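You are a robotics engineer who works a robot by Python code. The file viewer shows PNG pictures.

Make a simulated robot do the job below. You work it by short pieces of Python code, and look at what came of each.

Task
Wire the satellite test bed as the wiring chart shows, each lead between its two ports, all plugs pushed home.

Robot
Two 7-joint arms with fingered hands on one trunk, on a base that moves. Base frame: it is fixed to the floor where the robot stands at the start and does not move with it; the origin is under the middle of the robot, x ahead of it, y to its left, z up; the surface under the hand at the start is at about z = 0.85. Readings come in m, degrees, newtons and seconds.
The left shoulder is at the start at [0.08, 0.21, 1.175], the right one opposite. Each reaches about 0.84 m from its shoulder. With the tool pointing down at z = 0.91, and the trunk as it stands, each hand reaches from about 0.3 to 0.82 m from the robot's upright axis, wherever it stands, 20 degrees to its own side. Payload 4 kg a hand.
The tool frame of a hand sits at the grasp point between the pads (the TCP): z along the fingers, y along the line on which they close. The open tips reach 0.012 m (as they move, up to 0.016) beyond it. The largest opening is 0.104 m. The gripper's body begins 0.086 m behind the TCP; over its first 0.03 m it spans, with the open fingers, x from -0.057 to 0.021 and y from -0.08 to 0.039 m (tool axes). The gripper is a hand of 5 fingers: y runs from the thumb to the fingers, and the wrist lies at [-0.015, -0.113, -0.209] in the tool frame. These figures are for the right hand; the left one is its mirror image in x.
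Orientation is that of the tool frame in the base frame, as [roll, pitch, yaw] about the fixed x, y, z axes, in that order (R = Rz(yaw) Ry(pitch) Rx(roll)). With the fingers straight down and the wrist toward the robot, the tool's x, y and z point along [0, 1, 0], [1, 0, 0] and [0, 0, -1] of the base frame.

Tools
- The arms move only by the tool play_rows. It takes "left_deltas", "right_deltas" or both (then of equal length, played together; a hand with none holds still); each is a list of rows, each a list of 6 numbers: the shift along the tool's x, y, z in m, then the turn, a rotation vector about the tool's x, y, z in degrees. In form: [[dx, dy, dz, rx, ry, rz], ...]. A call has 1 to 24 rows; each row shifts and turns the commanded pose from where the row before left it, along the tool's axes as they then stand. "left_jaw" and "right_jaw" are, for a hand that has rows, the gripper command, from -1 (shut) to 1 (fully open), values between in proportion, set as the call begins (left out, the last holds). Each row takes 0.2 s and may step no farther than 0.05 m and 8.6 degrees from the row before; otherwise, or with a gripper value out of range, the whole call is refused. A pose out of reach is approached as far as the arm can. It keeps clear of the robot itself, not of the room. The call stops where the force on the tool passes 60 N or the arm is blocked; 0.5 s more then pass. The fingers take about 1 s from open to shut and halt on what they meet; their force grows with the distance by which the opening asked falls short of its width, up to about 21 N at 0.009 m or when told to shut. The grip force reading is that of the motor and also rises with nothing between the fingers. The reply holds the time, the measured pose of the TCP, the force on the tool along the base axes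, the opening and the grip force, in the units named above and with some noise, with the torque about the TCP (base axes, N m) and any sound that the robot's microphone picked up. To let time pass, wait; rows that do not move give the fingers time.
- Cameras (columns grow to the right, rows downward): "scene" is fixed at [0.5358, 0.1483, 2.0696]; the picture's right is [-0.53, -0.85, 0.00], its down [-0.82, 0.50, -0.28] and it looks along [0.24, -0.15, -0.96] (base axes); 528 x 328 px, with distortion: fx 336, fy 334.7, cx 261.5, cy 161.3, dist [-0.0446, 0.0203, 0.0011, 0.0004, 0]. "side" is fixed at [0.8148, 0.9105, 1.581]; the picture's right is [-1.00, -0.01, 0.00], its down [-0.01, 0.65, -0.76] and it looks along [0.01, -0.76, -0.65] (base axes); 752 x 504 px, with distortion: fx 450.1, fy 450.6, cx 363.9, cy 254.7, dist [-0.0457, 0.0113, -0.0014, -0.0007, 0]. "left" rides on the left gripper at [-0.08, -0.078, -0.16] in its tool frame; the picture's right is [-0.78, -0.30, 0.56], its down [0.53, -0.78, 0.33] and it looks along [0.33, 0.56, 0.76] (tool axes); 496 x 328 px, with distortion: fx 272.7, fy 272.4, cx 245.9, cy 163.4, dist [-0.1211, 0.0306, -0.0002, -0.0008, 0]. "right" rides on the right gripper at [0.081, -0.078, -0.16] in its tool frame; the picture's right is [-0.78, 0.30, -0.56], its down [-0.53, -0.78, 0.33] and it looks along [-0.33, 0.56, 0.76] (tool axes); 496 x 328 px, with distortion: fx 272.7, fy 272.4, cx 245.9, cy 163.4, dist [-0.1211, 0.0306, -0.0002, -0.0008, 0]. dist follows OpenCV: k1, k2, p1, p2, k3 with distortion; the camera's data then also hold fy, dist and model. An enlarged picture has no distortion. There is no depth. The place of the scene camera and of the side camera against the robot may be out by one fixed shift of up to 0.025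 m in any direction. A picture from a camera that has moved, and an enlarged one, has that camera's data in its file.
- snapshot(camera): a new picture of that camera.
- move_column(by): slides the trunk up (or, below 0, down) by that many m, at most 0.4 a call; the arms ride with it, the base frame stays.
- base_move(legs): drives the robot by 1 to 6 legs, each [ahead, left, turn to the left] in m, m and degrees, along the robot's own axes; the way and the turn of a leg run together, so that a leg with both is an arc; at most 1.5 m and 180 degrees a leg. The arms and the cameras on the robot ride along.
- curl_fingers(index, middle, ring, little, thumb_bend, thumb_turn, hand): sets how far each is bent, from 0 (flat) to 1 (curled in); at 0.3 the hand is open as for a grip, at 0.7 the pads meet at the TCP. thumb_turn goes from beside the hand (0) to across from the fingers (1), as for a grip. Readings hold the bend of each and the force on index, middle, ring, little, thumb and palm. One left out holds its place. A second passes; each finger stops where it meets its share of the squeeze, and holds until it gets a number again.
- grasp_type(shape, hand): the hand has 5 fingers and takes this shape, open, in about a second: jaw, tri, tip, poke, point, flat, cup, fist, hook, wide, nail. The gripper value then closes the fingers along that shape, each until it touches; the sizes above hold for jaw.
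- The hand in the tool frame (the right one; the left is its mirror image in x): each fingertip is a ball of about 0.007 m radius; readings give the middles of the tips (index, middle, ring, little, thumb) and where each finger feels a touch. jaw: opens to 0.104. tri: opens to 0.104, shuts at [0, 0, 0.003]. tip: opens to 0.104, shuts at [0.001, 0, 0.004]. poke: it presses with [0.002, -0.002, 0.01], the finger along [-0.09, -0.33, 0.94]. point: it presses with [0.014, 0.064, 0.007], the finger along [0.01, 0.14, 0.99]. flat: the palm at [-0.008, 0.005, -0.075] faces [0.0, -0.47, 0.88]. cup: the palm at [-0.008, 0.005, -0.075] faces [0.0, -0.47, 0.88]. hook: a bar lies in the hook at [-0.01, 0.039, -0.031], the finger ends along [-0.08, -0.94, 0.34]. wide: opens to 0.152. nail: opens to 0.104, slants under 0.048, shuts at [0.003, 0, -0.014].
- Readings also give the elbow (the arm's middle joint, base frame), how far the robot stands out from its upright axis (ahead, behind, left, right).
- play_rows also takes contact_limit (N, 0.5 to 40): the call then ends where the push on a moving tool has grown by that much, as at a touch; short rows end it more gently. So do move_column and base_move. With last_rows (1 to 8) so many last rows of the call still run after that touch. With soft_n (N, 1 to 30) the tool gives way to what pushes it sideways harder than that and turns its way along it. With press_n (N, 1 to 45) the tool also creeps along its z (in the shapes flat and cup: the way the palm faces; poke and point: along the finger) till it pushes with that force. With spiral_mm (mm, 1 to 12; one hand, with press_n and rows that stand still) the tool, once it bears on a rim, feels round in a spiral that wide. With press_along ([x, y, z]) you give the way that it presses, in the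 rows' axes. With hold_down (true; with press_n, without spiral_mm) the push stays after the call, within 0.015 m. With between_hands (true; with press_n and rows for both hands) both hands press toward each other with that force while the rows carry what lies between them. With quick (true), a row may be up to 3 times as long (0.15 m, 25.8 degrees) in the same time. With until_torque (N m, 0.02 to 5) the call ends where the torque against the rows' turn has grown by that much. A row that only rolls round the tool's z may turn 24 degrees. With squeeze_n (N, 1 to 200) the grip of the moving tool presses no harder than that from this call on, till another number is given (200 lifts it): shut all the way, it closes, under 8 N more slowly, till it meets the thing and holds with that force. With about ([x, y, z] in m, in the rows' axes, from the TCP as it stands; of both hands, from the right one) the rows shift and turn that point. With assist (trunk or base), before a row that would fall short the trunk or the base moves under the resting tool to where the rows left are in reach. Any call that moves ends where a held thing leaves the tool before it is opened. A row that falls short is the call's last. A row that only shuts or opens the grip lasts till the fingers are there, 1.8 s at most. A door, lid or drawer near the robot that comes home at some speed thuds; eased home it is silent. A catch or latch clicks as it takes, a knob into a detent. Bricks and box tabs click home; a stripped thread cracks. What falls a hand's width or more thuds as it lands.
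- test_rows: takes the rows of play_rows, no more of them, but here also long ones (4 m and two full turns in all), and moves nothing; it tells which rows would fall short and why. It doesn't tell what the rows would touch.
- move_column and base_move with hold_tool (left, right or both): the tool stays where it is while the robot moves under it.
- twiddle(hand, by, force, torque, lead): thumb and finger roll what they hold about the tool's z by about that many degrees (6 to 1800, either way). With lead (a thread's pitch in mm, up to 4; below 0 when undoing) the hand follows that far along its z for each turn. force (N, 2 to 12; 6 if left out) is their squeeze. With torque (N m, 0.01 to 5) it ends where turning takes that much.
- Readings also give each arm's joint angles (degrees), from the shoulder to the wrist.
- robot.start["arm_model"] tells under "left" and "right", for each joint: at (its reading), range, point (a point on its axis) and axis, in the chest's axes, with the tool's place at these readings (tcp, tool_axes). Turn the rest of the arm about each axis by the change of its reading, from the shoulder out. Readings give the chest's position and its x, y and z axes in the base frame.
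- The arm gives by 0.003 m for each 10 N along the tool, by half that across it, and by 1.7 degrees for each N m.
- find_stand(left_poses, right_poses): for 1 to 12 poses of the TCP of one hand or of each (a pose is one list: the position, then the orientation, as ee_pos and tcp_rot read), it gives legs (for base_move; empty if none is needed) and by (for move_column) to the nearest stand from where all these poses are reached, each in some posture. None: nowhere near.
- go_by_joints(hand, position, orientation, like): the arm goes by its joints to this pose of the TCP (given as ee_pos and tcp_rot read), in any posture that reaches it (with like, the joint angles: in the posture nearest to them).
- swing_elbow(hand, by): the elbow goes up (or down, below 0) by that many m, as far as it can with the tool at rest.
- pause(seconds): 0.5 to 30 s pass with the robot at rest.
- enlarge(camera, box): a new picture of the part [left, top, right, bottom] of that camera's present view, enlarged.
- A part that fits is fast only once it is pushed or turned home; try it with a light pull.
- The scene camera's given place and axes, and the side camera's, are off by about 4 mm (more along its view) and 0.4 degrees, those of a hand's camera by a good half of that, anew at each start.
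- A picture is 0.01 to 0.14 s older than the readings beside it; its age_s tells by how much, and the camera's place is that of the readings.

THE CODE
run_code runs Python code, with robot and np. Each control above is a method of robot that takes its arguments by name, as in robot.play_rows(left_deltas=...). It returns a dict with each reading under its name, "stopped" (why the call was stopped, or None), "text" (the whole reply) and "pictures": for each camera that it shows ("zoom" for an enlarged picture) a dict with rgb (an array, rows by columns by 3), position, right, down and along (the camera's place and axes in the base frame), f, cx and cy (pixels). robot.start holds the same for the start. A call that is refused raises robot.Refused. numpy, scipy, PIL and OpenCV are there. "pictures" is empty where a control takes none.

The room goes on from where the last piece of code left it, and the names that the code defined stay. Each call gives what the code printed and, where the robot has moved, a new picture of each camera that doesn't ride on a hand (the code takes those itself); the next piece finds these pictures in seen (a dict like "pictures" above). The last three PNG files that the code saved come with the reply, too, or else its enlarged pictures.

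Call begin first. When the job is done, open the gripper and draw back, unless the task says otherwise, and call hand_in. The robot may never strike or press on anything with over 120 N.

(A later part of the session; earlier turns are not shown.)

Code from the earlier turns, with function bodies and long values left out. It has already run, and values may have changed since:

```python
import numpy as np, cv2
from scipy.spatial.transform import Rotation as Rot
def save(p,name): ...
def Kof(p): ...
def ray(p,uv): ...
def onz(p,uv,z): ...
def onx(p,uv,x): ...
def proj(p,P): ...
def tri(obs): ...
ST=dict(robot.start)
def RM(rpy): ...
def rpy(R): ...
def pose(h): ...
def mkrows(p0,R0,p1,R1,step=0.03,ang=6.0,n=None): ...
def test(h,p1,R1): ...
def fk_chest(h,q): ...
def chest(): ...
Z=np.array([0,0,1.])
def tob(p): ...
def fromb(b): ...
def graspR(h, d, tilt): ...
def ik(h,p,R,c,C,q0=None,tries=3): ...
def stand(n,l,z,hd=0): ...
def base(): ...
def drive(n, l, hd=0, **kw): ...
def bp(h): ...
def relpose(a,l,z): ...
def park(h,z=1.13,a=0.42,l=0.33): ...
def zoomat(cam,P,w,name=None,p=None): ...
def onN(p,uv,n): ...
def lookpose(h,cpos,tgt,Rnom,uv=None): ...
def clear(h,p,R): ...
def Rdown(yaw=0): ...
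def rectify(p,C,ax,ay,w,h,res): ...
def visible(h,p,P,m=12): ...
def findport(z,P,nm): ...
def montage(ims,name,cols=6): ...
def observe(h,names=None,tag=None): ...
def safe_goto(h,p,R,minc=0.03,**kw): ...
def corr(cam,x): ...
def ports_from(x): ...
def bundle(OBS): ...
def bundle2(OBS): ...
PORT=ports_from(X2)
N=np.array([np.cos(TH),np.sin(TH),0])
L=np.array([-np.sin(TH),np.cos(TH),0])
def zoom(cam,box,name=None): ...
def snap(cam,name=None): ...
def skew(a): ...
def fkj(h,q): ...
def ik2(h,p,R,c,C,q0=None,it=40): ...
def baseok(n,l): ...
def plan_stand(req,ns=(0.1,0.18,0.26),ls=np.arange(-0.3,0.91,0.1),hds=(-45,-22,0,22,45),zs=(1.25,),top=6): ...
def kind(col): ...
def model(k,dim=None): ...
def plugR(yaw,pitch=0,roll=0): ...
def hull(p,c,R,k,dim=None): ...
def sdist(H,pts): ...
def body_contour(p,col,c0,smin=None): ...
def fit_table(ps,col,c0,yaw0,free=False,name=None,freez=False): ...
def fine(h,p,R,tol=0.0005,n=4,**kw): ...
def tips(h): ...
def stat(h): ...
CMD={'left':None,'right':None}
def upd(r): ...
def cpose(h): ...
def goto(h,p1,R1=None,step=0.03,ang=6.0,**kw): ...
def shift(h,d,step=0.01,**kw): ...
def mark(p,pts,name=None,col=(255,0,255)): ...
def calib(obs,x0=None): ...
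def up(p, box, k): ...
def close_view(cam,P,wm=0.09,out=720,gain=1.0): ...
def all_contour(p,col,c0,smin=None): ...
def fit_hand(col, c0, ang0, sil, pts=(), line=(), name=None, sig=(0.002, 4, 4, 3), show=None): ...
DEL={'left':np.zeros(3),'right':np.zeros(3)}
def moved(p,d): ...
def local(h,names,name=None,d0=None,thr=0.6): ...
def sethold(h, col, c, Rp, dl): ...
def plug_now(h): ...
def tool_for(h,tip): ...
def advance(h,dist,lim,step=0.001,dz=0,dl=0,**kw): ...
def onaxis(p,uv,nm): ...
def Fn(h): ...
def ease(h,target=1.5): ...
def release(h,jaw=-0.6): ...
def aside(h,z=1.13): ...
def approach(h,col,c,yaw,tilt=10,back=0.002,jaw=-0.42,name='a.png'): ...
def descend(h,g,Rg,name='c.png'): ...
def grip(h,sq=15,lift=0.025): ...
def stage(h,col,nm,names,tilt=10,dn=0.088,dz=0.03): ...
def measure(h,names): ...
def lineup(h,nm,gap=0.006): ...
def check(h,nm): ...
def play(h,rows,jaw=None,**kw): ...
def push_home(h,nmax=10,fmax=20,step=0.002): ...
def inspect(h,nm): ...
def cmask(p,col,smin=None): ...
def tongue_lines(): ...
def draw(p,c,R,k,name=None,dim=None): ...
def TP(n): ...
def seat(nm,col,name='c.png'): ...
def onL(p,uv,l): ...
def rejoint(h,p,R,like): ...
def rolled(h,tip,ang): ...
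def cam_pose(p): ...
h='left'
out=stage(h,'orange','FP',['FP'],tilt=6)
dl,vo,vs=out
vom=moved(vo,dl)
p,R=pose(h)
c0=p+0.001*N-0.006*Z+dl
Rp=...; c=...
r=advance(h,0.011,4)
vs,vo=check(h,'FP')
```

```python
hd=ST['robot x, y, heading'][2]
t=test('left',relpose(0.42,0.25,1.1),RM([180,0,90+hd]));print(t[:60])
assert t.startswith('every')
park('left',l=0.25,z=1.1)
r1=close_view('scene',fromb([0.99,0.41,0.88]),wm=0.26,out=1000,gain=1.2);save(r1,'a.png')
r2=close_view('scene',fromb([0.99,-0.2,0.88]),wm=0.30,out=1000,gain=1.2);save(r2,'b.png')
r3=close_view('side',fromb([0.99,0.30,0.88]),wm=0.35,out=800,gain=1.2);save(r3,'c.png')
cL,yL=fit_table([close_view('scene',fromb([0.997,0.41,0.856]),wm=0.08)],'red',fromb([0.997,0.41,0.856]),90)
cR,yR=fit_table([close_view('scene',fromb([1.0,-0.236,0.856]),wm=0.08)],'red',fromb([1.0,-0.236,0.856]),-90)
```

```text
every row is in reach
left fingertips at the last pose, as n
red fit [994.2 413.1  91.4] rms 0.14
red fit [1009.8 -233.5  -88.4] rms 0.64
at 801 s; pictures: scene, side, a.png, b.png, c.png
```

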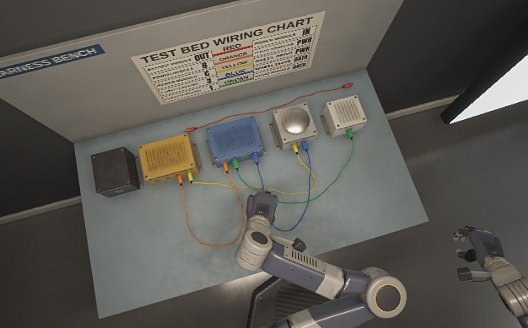

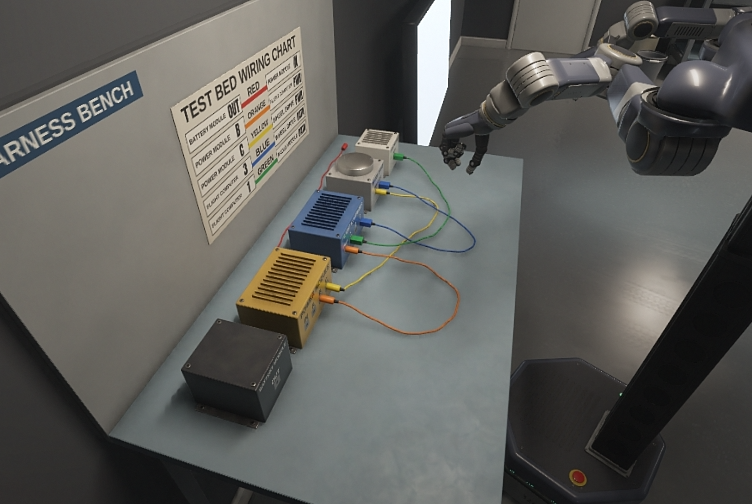

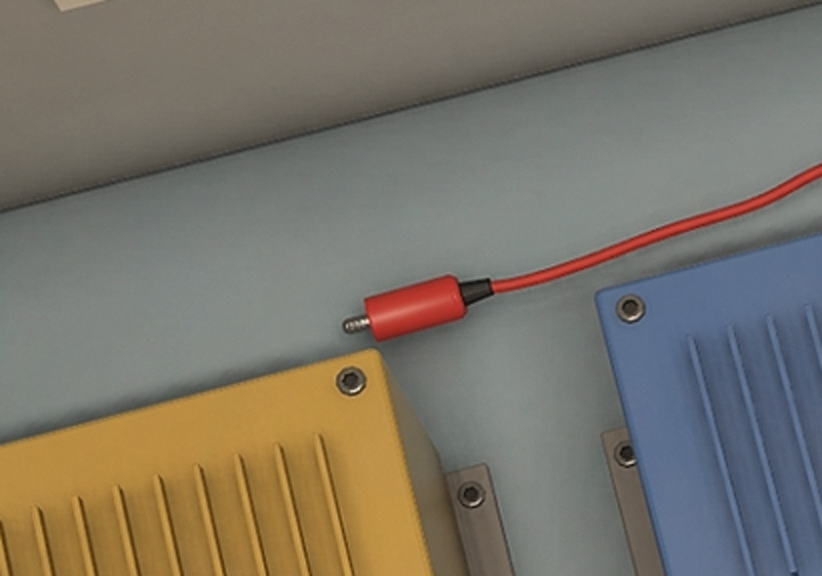

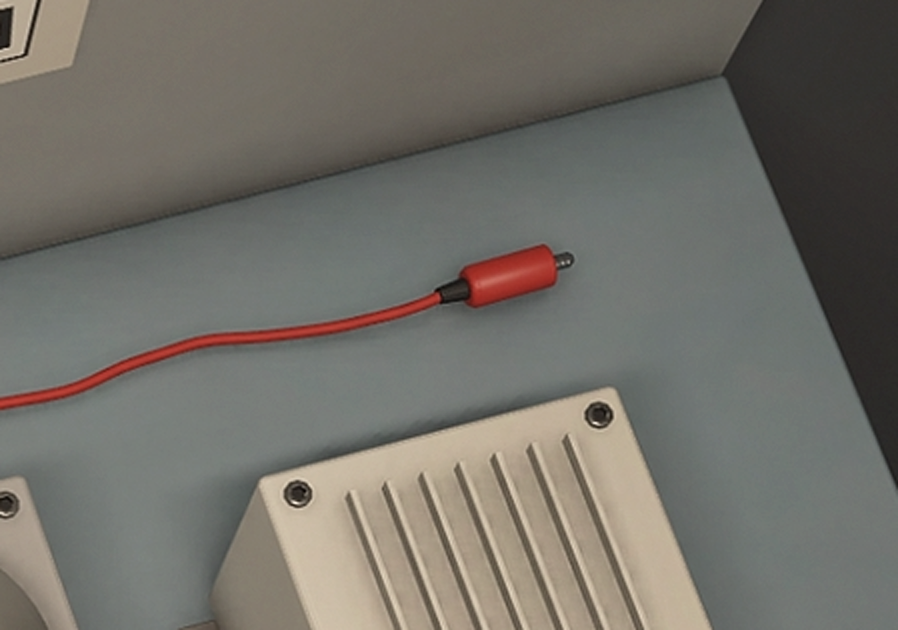

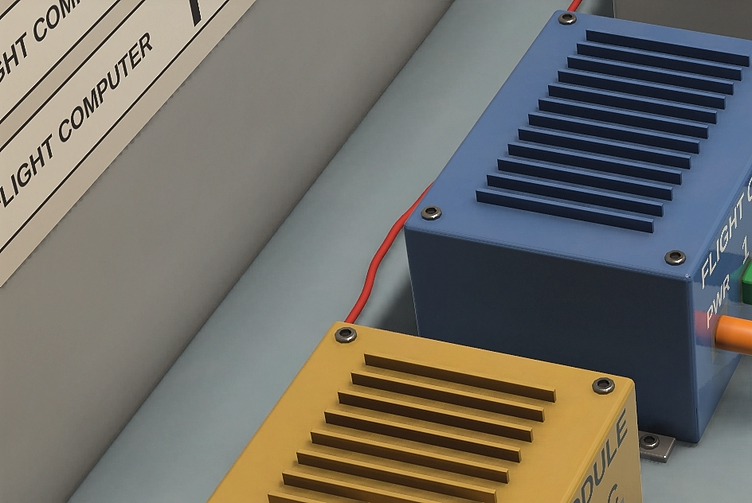

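```python
print('PM back right',tob(onz(r1,(378,349),0.943)),'FC back left',tob(onz(r1,(595,291),0.943)))
print('tri',tob(tri([(r1,(351,380)),(r3,(346,335))])[0]),tob(tri([(r1,(630,308)),(r3,(431,213))])[0]))
print('wall',tob(onz(r1,(400,105),0.849)),tob(onz(r2,(400,155),0.849)),tob(onz(r3,(250,270),0.849)),'corner',tob(onz(r2,(722,75),0.849)))
print('radio back',tob(onz(r2,(616,387),0.943)),tob(onz(r2,(260,480),0.943)),'wheel',tob(onz(r2,(22,477),0.943)))
ps=snap('side');print('panel top',tob(onN(ps,(140,26),1.075)),tob(onN(ps,(30,72),1.075)))
print('left plug, right hand')
o=plan_stand([('right',cL+0.006*Z,graspR('right',L,6)),('right',cL+0.16*Z,graspR('right',L,6))],ns=(0.2,0.25,0.3),ls=np.arange(0.2,0.66,0.05),hds=(0,15,30,45),zs=(1.2,1.25),top=8)
print('right plug, left hand')
o=plan_stand([('left',cR+0.006*Z,graspR('left',-L,6)),('left',cR+0.16*Z,graspR('left',-L,6))],ns=(0.1,0.2,0.25,0.3),ls=np.arange(-0.3,0.2,0.05),hds=(0,-15,-30,-45,-60),zs=(1.2,1.25))
```

```text
PM back right [0.9458 0.4175 0.943 ] FC back left [0.9462 0.3511 0.943 ]
tri [0.9375 0.4271 0.9444] [0.9375 0.3422 0.9443]
wall [1.0685 0.4035 0.849 ] [ 1.0677 -0.2169  0.849 ] [1.0624 0.2944 0.849 ] corner [ 1.0668 -0.3357  0.849 ]
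radio back [ 0.9245 -0.2158  0.943 ] [ 0.9245 -0.0977  0.943 ] wheel [ 0.9457 -0.0265  0.943 ]
panel top [1.075  0.4893 1.3991] [1.075  0.6926 1.3962]
left plug, right hand
(44, 0.25, np.float64(0.5), 15, 1.25, [array([ 29.,  56., -59.,  46.,  33., -50.,  31.]), array([ 32.,  70., -57.,  58.,  40., -70.,  32.])])
(42, 0.2, np.float64(0.5), 30, 1.25, [array([ 47.,  56., -55.,  44.,  35., -49.,  23.]), array([ 50.,  69., -53.,  56.,  40., -69.,  26.])])
(42, 0.2, np.float64(0.55), 30, 1.25, [array([ 52.,  56., -54.,  44.,  39., -49.,  15.]), array([ 55.,  68., -51.,  56.,  43., -69.,  19.])])
(41, 0.2, np.float64(0.3), 45, 1.25, [array([ 45.,  56., -54.,  45.,  22., -54.,  44.]), array([ 48.,  68., -52.,  57.,  30., -74.,  43.])])
(41, 0.2, np.float64(0.4), 30, 1.2, [array([ 36.,  62., -55.,  45.,  30., -57.,  36.]), array([ 37.,  76., -53.,  51.,  39., -74.,  35.])])
(41, 0.2, np.float64(0.45), 30, 1.2, [array([ 42.,  60., -55.,  48.,  33., -57.,  31.]), array([ 44.,  75., -53.,  55.,  41., -74.,  31.])])
(41, 0.2, np.float64(0.5), 30, 1.2, [array([ 49.,  59., -54.,  50.,  36., -57.,  24.]), array([ 50.,  75., -52.,  56.,  44., -74.,  26.])])
(41, 0.2, np.float64(0.55), 30, 1.2, [array([ 54.,  59., -53.,  50.,  39., -56.,  17.]), array([ 55.,  74., -51.,  56.,  46., -74.,  20.])])
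right plug, left hand
(48, 0.25, np.float64(-0.0), -60, 1.25, [array([  5.,  56.,  66.,  53., -50., -49.,  10.]), array([  3.,  70.,  62.,  64., -55., -67.,   3.])])
(48, 0.3, np.float64(0.05), -60, 1.25, [array([ -6.,  54.,  67.,  58., -54., -50.,  18.]), array([ -8.,  69.,  64.,  69., -60., -67.,  10.])])
(45, 0.2, np.float64(-0.05), -60, 1.2, [array([ 16.,  62.,  63.,  50., -47., -53.,   1.]), array([ 15.,  77.,  59.,  56., -54., -70.,  -1.])])
(45, 0.25, np.float64(0.05), -60, 1.2, [array([  4.,  62.,  62.,  49., -57., -53.,  18.]), array([  3.,  77.,  59.,  55., -62., -70.,  12.])])
(45, 0.3, np.float64(0.1), -60, 1.25, [array([ -4.,  58.,  64.,  47., -62., -49.,  30.]), array([ -7.,  71.,  61.,  58., -64., -66.,  20.])])
(44, 0.25, np.float64(-0.0), -60, 1.2, [array([  4.,  60.,  65.,  59., -50., -55.,   7.]), array([  3.,  76.,  62.,  64., -59., -71.,   2.])])
at 801 s; pictures: none, as the robot has not moved
```

```python
drive(0.06,0.25,0)
aside('left')
drive(0.08,0.5,30)
drive(0.2,0.5,30)
h='right'
play(h,[[0]*6],jaw=-0.48)
Rg=graspR(h,plugR(97)[:,0],8)
goto(h,fromb([0.80,0.36,1.08]),Rg)
print(test(h,cL+0.007*Z,Rg)[:300])
goto(h,fromb([0.985,0.385,1.0]),Rg,step=0.02,contact_limit=4);play(h,[[0]*6]*2);stat(h)
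p=snap(h,'b.png')
z=zoomat(h,cL,100);c,yaw=fit_table([z],'red',cL,91,name='a.png')
```

```text
base [ 0.063  0.254 -0.062]
base [ 0.081  0.504 30.738]
base [ 0.201  0.5   29.638]
every row is in reach
right fingertips at the last pose, as now bent (base frame): [[1.088, 0.128, 0.858], [1.086, 0.11, 0.856], [1.055, 0.091, 0.911], [1.051, 0.08, 0.916], [1.046, 0.126, 0.857]]
right tcp [0.9849 0.3839 0.997 ] F [-0.5 -0.6 -0.2] open 0.0284 grip 0.1 [0.0, 0.0, 0.0, 0.0, 0.0, 0.0] q [ 63.  84. -91.  58.  79. -49.  23.]
red fit [992.6 413.3  91.6] rms 0.17
at 824 s; pictures: scene, side, b.png, a.png
```

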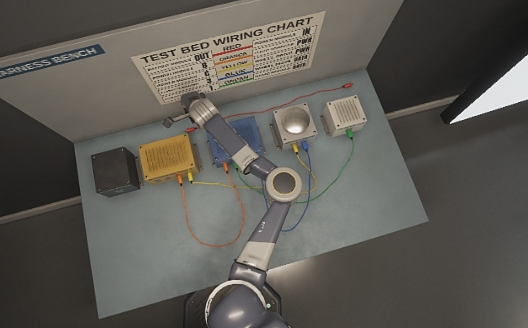

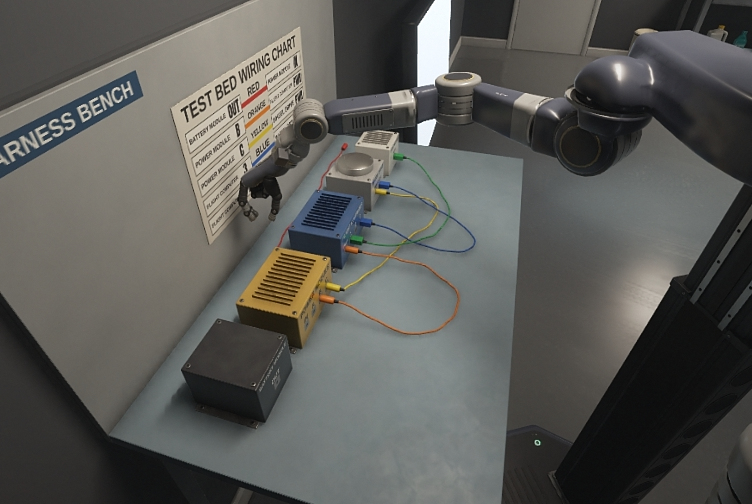

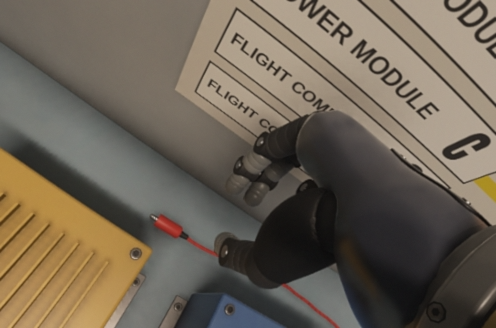

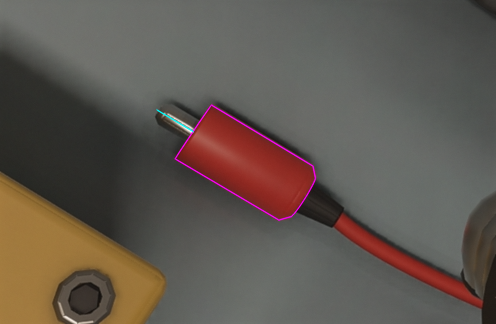

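```python
d=plugR(yaw)[:,0];g=c-0.002*d
goto(h,[g[0],g[1],0.96],Rg,step=0.01,contact_limit=3)
r=goto(h,[g[0],g[1],0.895],Rg,step=0.004,contact_limit=2.5);print(Fn(h));stat(h);print(ST.get('right_touch'))
p=snap(h,'b.png')
z=zoomat(h,c,100);c2,yaw2=fit_table([z],'red',c,91,name='a.png')
save(close_view('side',fromb([0.97,0.41,0.95]),wm=0.22,gain=1.4),'c.png')
```

```text
[ 0.1033 -0.1784  0.22  ]
right tcp [0.9905 0.4098 0.8945] F [ 0.1  1.1 -1.1] open 0.0284 grip 0.0 [0.0, 0.1, 0.0, 0.1, 0.0, 0.1] q [ 56.  74. -96.  48.  75. -38.  24.]
[[0.0084, 0.006, 0.005], [-0.0088, 0.0057, 0.0036], None, None, [0.0004, -0.0084, 0.0042]]
red fit [994.4 413.4  92.1] rms 1.68
at 830 s; pictures: scene, side, b.png, a.png, c.png
```

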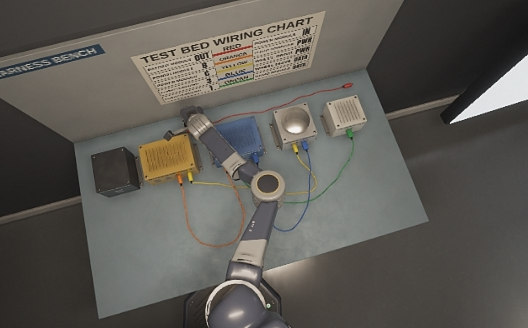

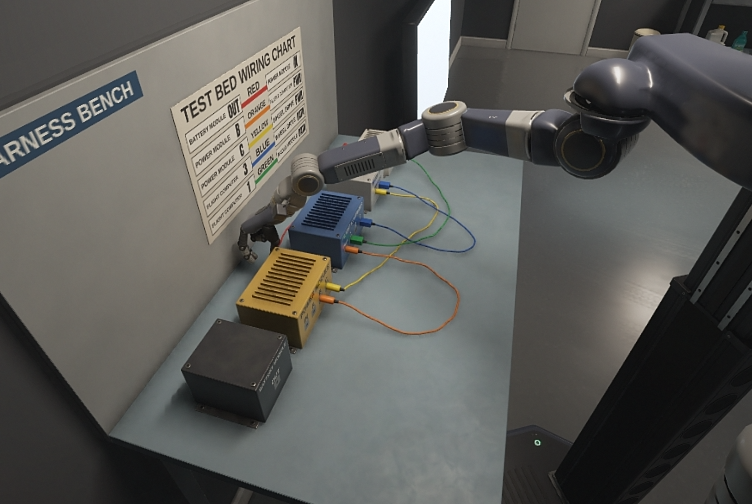

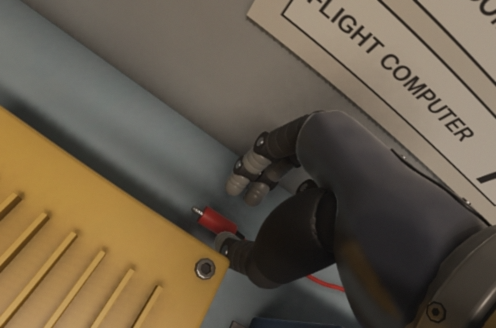

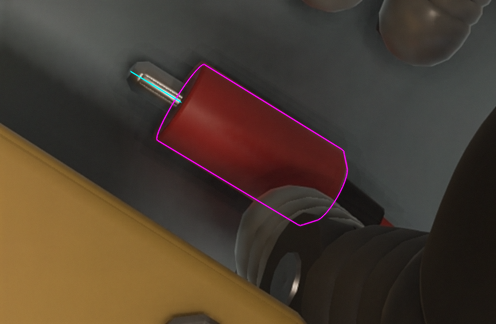

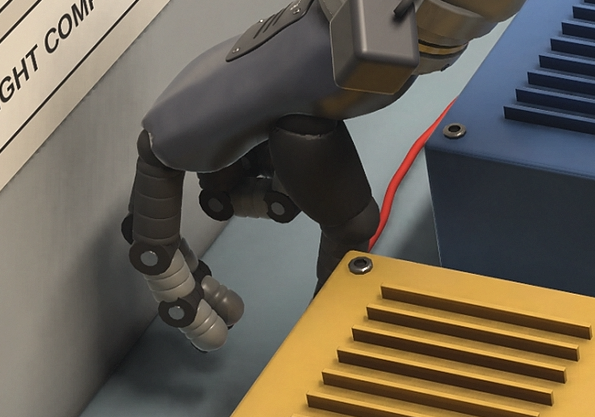

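```python
c=fromb([0.9935,0.4133,0.856]);g=c-0.002*d
goto(h,[g[0],g[1],0.872],Rg,step=0.002,contact_limit=2.5);print(Fn(h));stat(h)
r=goto(h,[g[0],g[1],0.857],Rg,step=0.0015,contact_limit=2.5)
stat(h);print(tips(h)[[0,1,4]],r.get(h+'_touch'))
p=snap(h,'b.png');z=zoomat(h,c,100,'a.png')
save(close_view('side',fromb([0.97,0.41,0.95]),wm=0.22,gain=1.4),'c.png')
```

```text
[-0.0357 -0.0207  0.08  ]
right tcp [0.993  0.4116 0.8696] F [ 0.2  0.1 -1. ] open 0.0284 grip 0.1 [0.0, 0.0, 0.1, 0.0, 0.0, 0.0] q [ 54.  72. -95.  45.  75. -36.  22.]
STOPPED: stopped in row 9 (right hand): the force on the tool changed by as much as was asked; the commanded pose now lies on the row's line, as far along as the tool got
right tcp [0.9941 0.4109 0.8644] F [ 0.  -0.8  3.1] open 0.0277 grip 0.1 [0.1, 2.0, 0.0, 0.0, 0.0, 0.0] q [ 54.  70. -95.  43.  75. -34.  20.]
[[1.0126 0.4223 0.8626]
 [1.0148 0.4063 0.86  ]
 [0.9729 0.4085 0.861 ]] [None, [-0.0117, 0.0184, 0.0124], None, None, None]
at 836 s; pictures: scene, side, b.png, a.png, c.png
```

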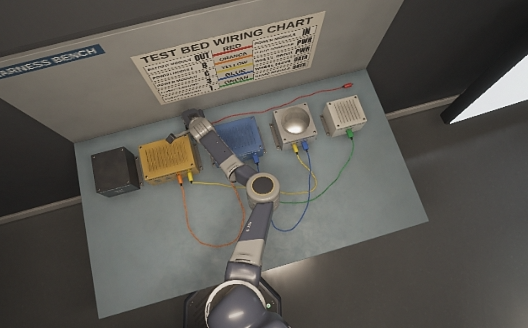

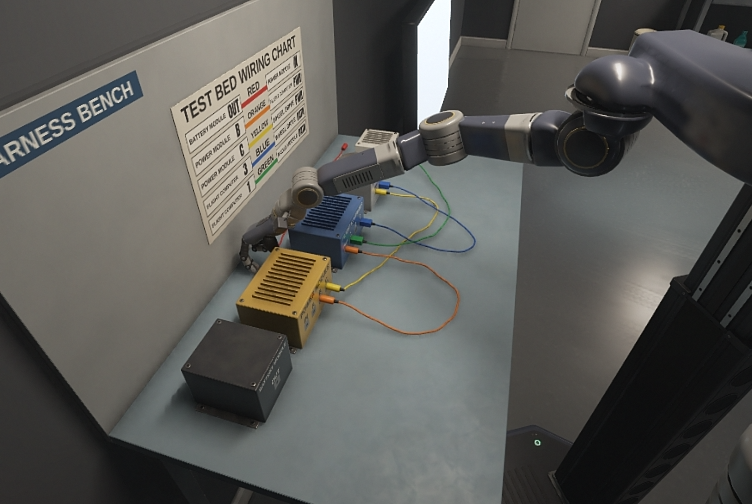

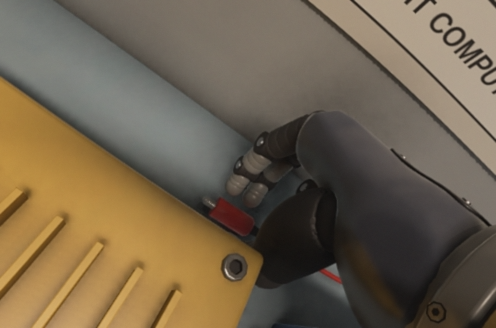

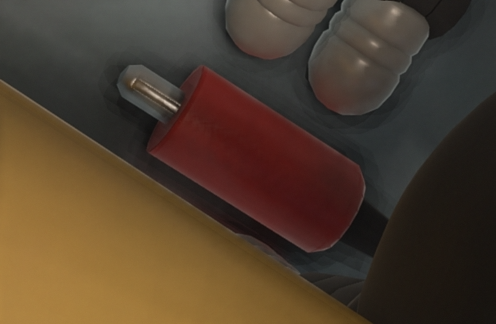

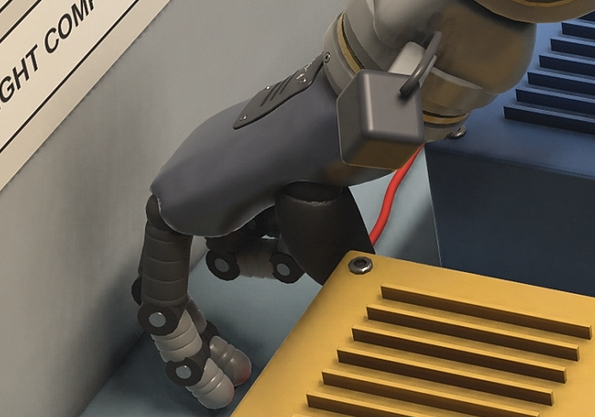

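```python
shift(h,[0,-0.001,-0.0008]);print(Fn(h),ST['right_finger forces'])
z,z2=grip(h)
```

```text
[-0.0376  1.1442  2.36  ] [0.0, 3.2, 0.1, 0.0, 0.0, 0.1]
right tcp [0.9937 0.4109 0.8633] F [-1.   0.1  1.7] open 0.0126 grip 15.1 [5.0, 5.8, 0.0, 0.1, 12.0, 0.1] q [ 54.  70. -95.  42.  76. -35.  19.]
[[0.0074, 0.0076, 0.0049], [-0.0092, 0.0045, 0.0028], None, None, [-0.0017, -0.009, 0.0042]]
right tcp [0.9943 0.4116 0.8856] F [ 0.  -0.5 -0.4] open 0.0127 grip 15.0 [5.3, 6.9, 0.1, 0.0, 11.8, 0.0] q [ 55.  72. -94.  46.  75. -37.  21.]
[[0.008, 0.0071, 0.0046], [-0.0097, 0.0066, 0.0026], None, None, [-0.0013, -0.008, 0.004]]
at 842 s; pictures: scene, side, a.png, b.png, c.png
```

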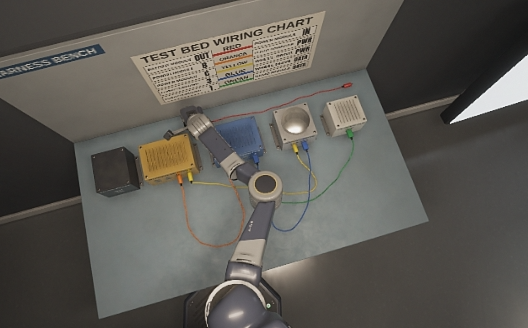

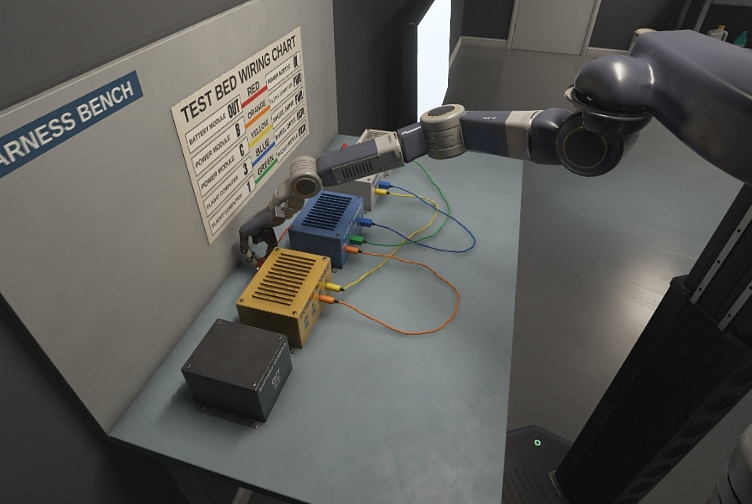

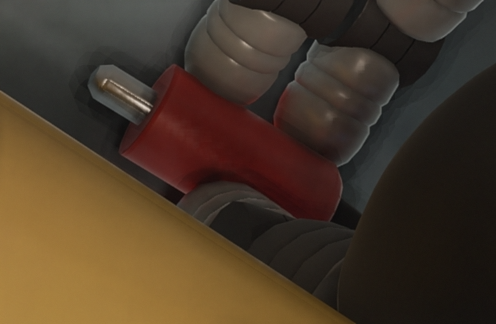

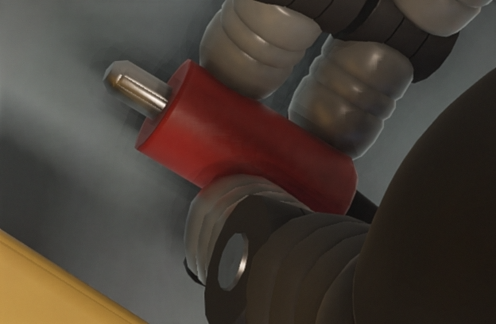

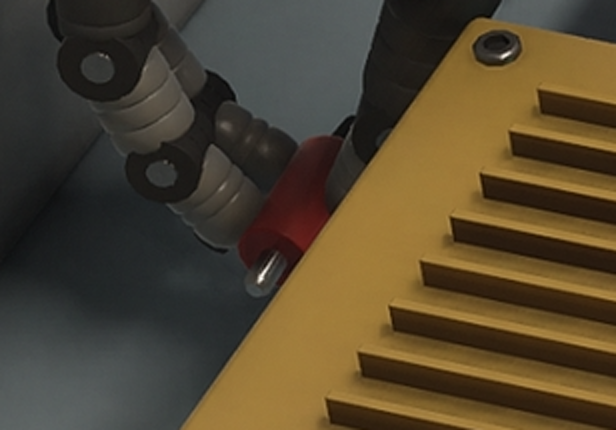

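```python
goto(h,fromb([0.994,0.405,0.98]),None,step=0.01,contact_limit=4)
Rr=Rot.from_rotvec(L*np.radians(-35)).as_matrix()@graspR(h,plugR(95)[:,0],8)
t=test(h,fromb([0.995,0.33,1.2]),Rr);print(t[:100])
assert t.startswith('every')
goto(h,fromb([0.995,0.33,1.2]),Rr,step=0.012,ang=3);print(Fn(h));stat(h)
print(ST['trunk travel left (down, up)'])
save(close_view('scene',fromb([1.0,-0.05,0.87]),wm=0.5,out=800),'a.png')
```

```text
every row is in reach
right fingertips at the last pose, as now bent (base frame): [[1.059, 0.048, 1
[-0.1164 -0.2103 -0.16  ]
right tcp [0.9948 0.3291 1.199 ] F [ 0.1 -0.5  0. ] open 0.011 grip 15.4 [4.4, 7.0, 0.0, 0.0, 11.2, 0.0] q [ 83.  93. -83.  83.  55. -32.  43.]
[-0.627, 0.213]
at 851 s; pictures: scene, side, a.png
```

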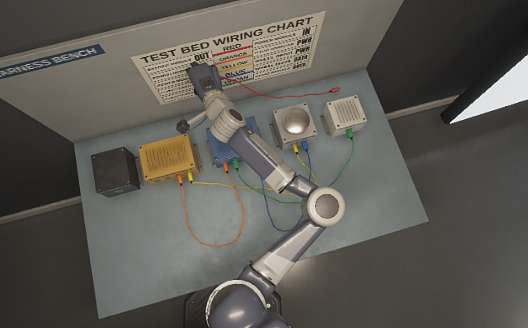

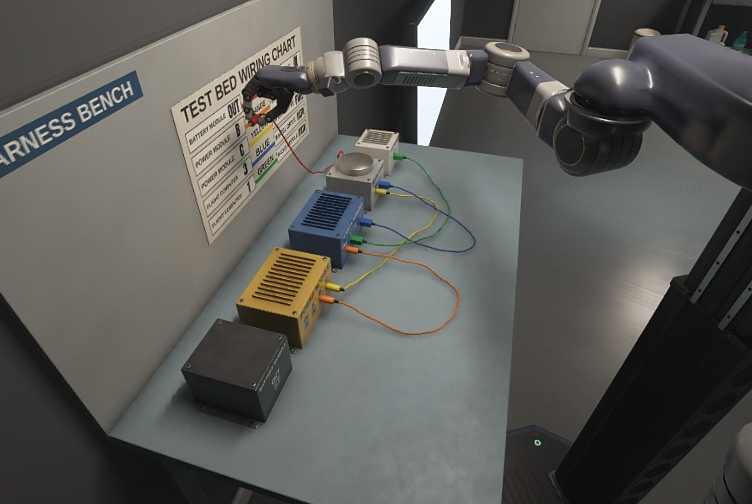

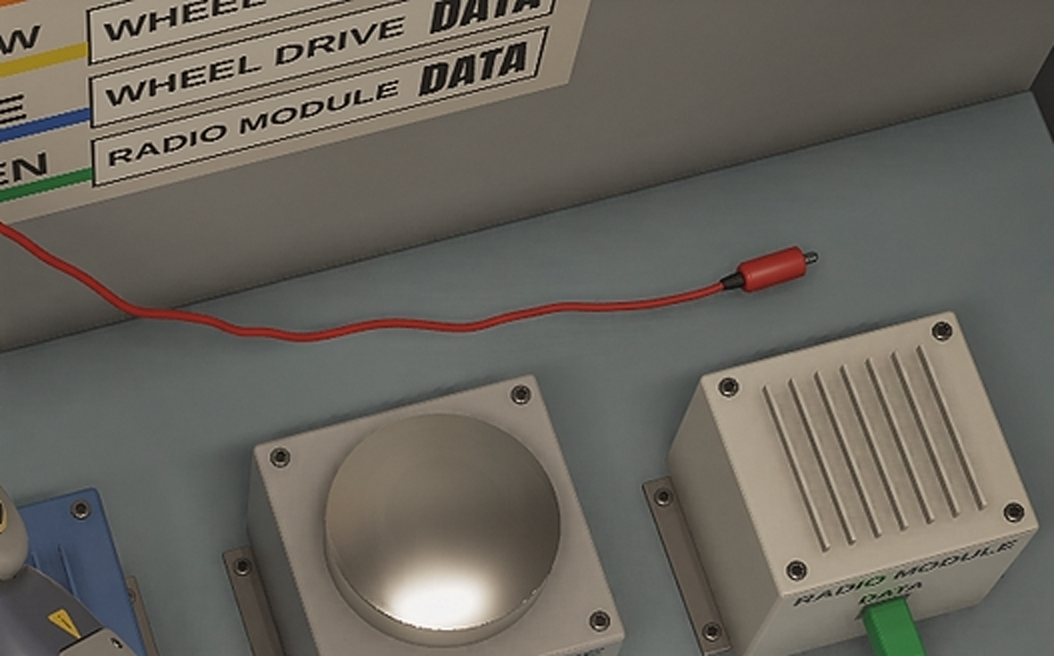

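```python
r=upd(robot.move_column(by=0.19,contact_limit=8));print(r['stopped']);CMD[h]=None;stat(h)
Rr=Rot.from_rotvec(L*np.radians(-45)).as_matrix()@graspR(h,plugR(95)[:,0],8)
t=test(h,fromb([0.995,0.26,1.67]),Rr);print(t[:200])
assert t.startswith('every')
goto(h,fromb([0.995,0.24,1.50]),Rr,step=0.008,ang=3);print(Fn(h));stat(h)
save(snap('side'),'a.png')
goto(h,fromb([0.995,0.26,1.67]),Rr,step=0.008,ang=3);upd(robot.pause(seconds=3));print(Fn(h));stat(h)
```

```text
None
right tcp [0.9949 0.3303 1.3905] F [-0.7 -0.1 -0.4] open 0.0108 grip 15.2 [4.0, 6.8, 0.0, 0.1, 10.7, 0.1] q [ 83.  93. -82.  83.  55. -33.  43.]
every row is in reach
right fingertips at the last pose, as now bent (base frame): [[1.038, -0.019, 1.675], [1.035, -0.036, 1.673], [0.975, -0.046, 1.712], [0.968, -0.058, 1.713], [1.019, -0.025, 1.65
STOPPED: stopped in row 3 (right hand): the held thing left the tool; the commanded pose is now the measured one
  >> heard: thud
[-0.0168  0.2033 -0.36  ]
right tcp [0.9958 0.2393 1.4994] F [-1.4  1.7 -0.3] open 0.0003 grip 6.3 [0.1, 0.0, 0.1, 0.0, 0.1, 0.0] q [ 92. 100. -76.  75.  82. -24.  16.]
[0.2137 0.3424 0.07  ]
right tcp [0.9927 0.2596 1.6708] F [-1.4 -0.2  0.9] open 0.0003 grip 15.4 [0.0, 0.0, 0.0, 0.0, 0.0, 0.0] q [ 64. 100. -23.  54.  54. -65.  -3.]
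at 880 s; pictures: scene, side, a.png
```

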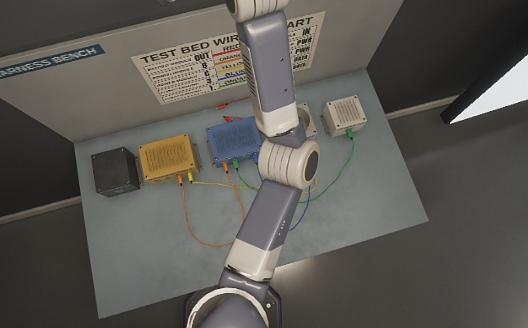

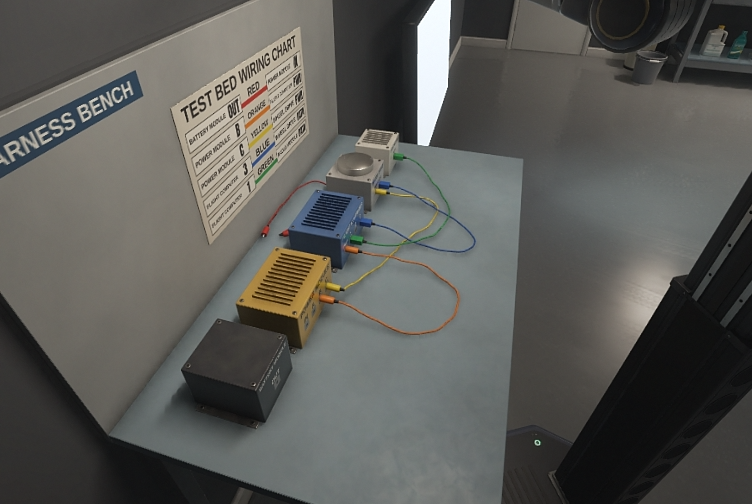

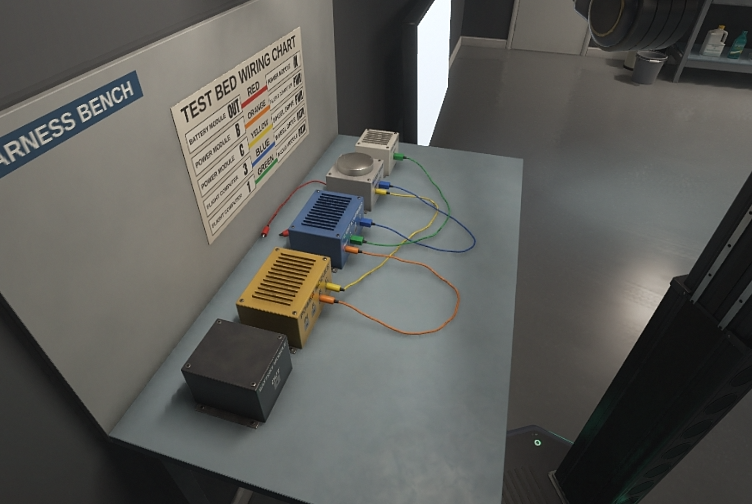

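```python
Rr=Rot.from_rotvec(L*np.radians(-35)).as_matrix()@graspR(h,plugR(95)[:,0],8)
t=test(h,fromb([0.80,0.25,1.36]),Rr);print(t[:100])
goto(h,fromb([0.80,0.25,1.36]),Rr)
r=upd(robot.move_column(by=-0.19));CMD[h]=None
play(h,[[0]*6],jaw=-0.48)
safe_goto(h,fromb([0.70,0.15,1.12]),graspR(h,L,0));stat(h)
r1=close_view('scene',fromb([1.0,0.17,0.86]),wm=0.42,out=1000,gain=1.2);save(r1,'a.png')
r3=close_view('side',fromb([1.0,0.2,0.88]),wm=0.30,out=800,gain=1.2);save(r3,'b.png')
```

```text
every row is in reach
right fingertips at the last pose, as now bent (base frame): [[0.844, 0.03, 1.
right tcp [0.7016 0.1492 1.1201] F [-0.   0.5 -0.3] open 0.0247 grip 0.0 [0.1, 0.1, 0.0, 0.0, 0.1, 0.1] q [  99.   54.  -27.  108.   54. -114.   -5.]
at 889 s; pictures: scene, side, a.png, b.png
```

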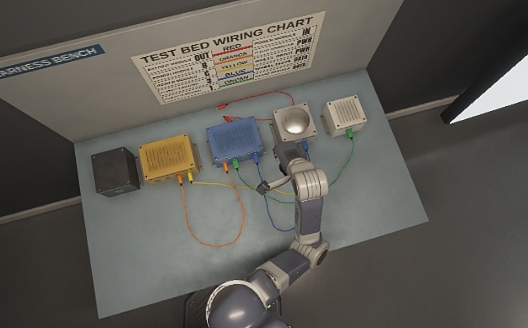

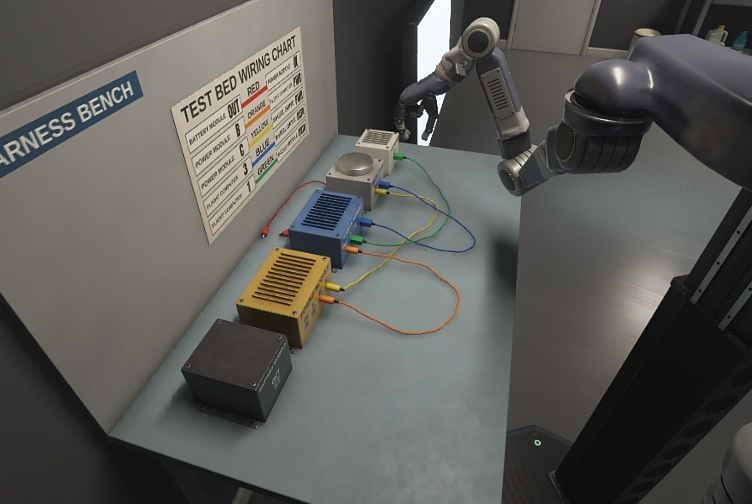

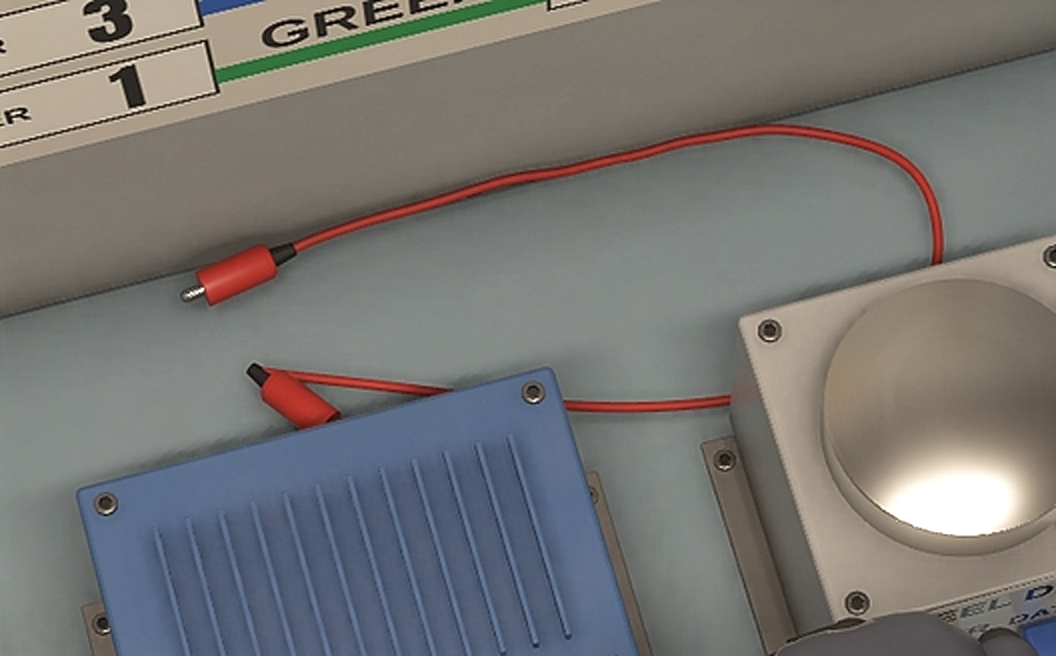

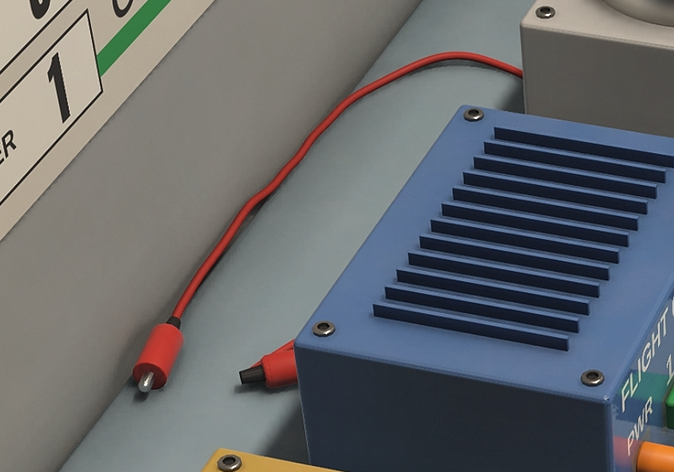

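```python
r=upd(robot.swing_elbow(hand='right',by=0.3));print(r['stopped'],tob(ST['right_elbow']));CMD[h]=None;stat(h)
Rg=graspR(h,plugR(90)[:,0],5)
t=test(h,fromb([0.995,0.24,1.02]),Rg);print(t[:80])
if t.startswith('every'):
    goto(h,fromb([0.90,0.22,1.08]),Rg,step=0.02);goto(h,fromb([0.995,0.22,1.02]),Rg,step=0.015,contact_limit=4);play(h,[[0]*6]*2);stat(h);print(tob(ST['right_elbow']))
    z=zoomat(h,fromb([1.02,0.28,0.856]),190,'a.png');snap(h,'b.png')
    c1,y1=fit_table([zoomat(h,fromb([1.052,0.29,0.856]),90)],'red',fromb([1.052,0.29,0.856]),95)
    c2,y2=fit_table([zoomat(h,fromb([0.995,0.27,0.856]),90)],'red',fromb([0.995,0.27,0.856]),-130,name='c.png')
```

```text
None [0.4239 0.121  1.076 ]
right tcp [0.7012 0.1501 1.1198] F [0.1 0.  0.5] open 0.0247 grip 0.0 [0.0, 0.0, 0.0, 0.0, 0.0, 0.0] q [ 106.   58.  -36.  108.   60. -108.   -1.]
every row is in reach
right fingertips at the last pose, as now bent (base frame
right tcp [0.9959 0.2191 1.0226] F [ 0.2  0.7 -0.5] open 0.0247 grip 0.0 [0.0, 0.0, 0.0, 0.0, 0.0, 0.1] q [ 64.  70. -42.  46.  48. -69.  -3.]
[0.5924 0.192  1.134 ]
red fit [1056.9  274.1  100.5] rms 0.14
red fit [ 996.3  264.7 -145.3] rms 1.29
at 898 s; pictures: scene, side, a.png, b.png, c.png
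```

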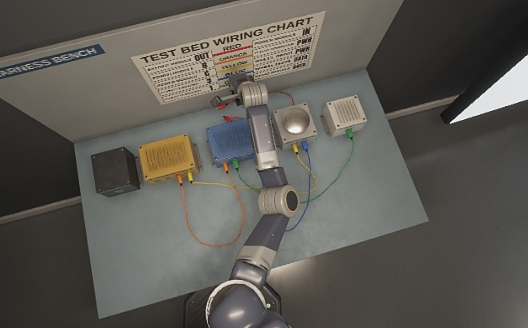

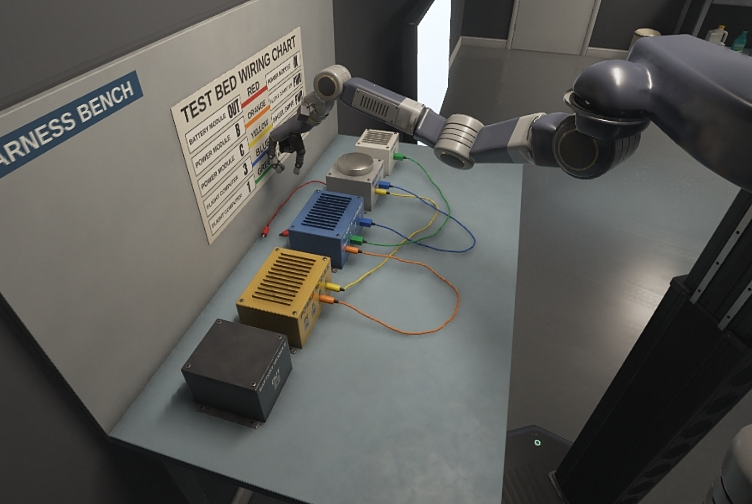

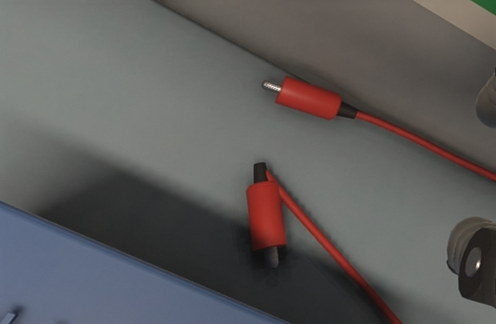

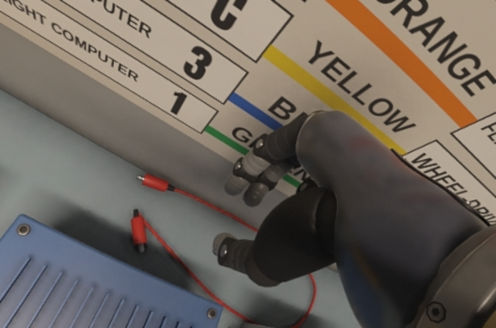

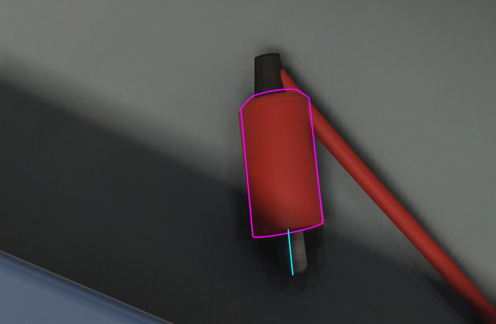

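```python
r=upd(robot.curl_fingers(index=0.95,middle=0.95,ring=0.95,little=0.95,thumb_bend=0.6,thumb_turn=1.0,hand='right'));print(r['right_fingertips'])
def rollR(R,axis,deg): return Rot.from_rotvec(np.array(axis)*np.radians(deg)).as_matrix()@R
Rp_=rollR(graspR(h,L,0),L,5)
def thumb_to(n,l,z,**kw):
    t=np.array(ST[h+'_fingertips'][4]);return goto(h,fromb([n,l,z])-Rp_@t,Rp_,**kw)
t_=np.array(ST[h+'_fingertips'][4]);print(test(h,fromb([0.982,0.232,0.859])-Rp_@t_,Rp_)[:400])
thumb_to(0.982,0.230,0.99,step=0.01,ang=2,contact_limit=3)
thumb_to(0.982,0.230,0.89,step=0.004,contact_limit=2.5);print(Fn(h));stat(h);print(tips(h)[4])
snap(h,'a.png')
save(close_view('side',fromb([0.98,0.23,0.95]),wm=0.26,gain=1.4),'b.png')
```

```text
[[0.0053, -0.0067, -0.0051], [-0.0102, -0.0051, -0.009], [-0.0253, -0.0144, -0.0543], [-0.035, -0.0125, -0.0602], [0.0004, -0.0211, 0.0025]]
every row is in reach
right fingertips at the last pose, as now bent (base frame): [[1.023, -0.047, 0.864], [1.02, -0.062, 0.867], [1.012, -0.075, 0.913], [1.01, -0.085, 0.919], [1.007, -0.048, 0.857]]
[-0.0246 -0.0591 -0.17  ]
right tcp [1.0037 0.2278 0.8921] F [-0.1 -1.2  0.9] open 0.0382 grip 0.0 [0.1, 0.1, 0.0, 0.0, 0.0, 0.0] q [ 56.  65. -46.  29.  44. -55.  -8.]
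[0.9828 0.2276 0.8903]
at 908 s; pictures: scene, side, a.png, b.png
```

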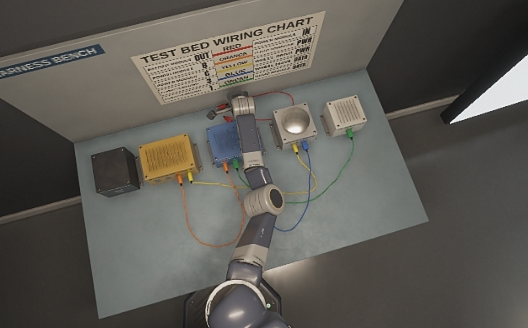

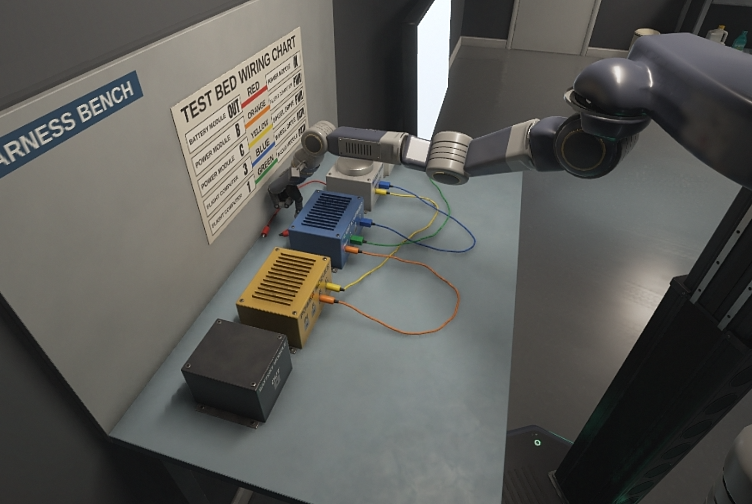

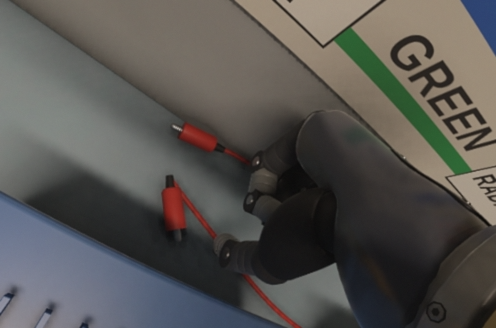

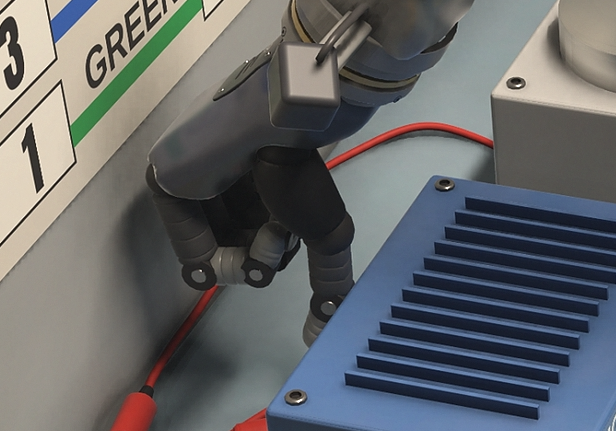

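```python
thumb_to(0.975,0.230,1.02,step=0.01,contact_limit=3)
r=upd(robot.grasp_type(shape='fist',hand='right'));print(r['right_fingertips'],r['right_bend'])
r=upd(robot.curl_fingers(thumb_bend=0.6,thumb_turn=1.0,hand='right'));print(r['right_fingertips'],r['right_bend'])
save(close_view('side',pose(h)[0]+0.04*Z,wm=0.22,gain=1.4),'b.png');snap(h,'a.png')
```

```text
[[0.0059, -0.0061, -0.0565], [-0.0094, -0.0079, -0.0519], [-0.0251, -0.0102, -0.0596], [-0.0371, -0.0112, -0.06], [0.0209, 0.0201, -0.0185]] [0.99, 0.96, 0.97, 0.96, 0.9, 0.64]
[[0.0056, -0.006, -0.0563], [-0.0102, -0.0068, -0.0576], [-0.0253, -0.0098, -0.0614], [-0.0367, -0.0096, -0.0666], [0.0056, -0.0147, -0.0007]] [1.0, 1.0, 1.0, 0.99, 0.42, 0.94]
at 917 s; pictures: scene, side, b.png, a.png
```

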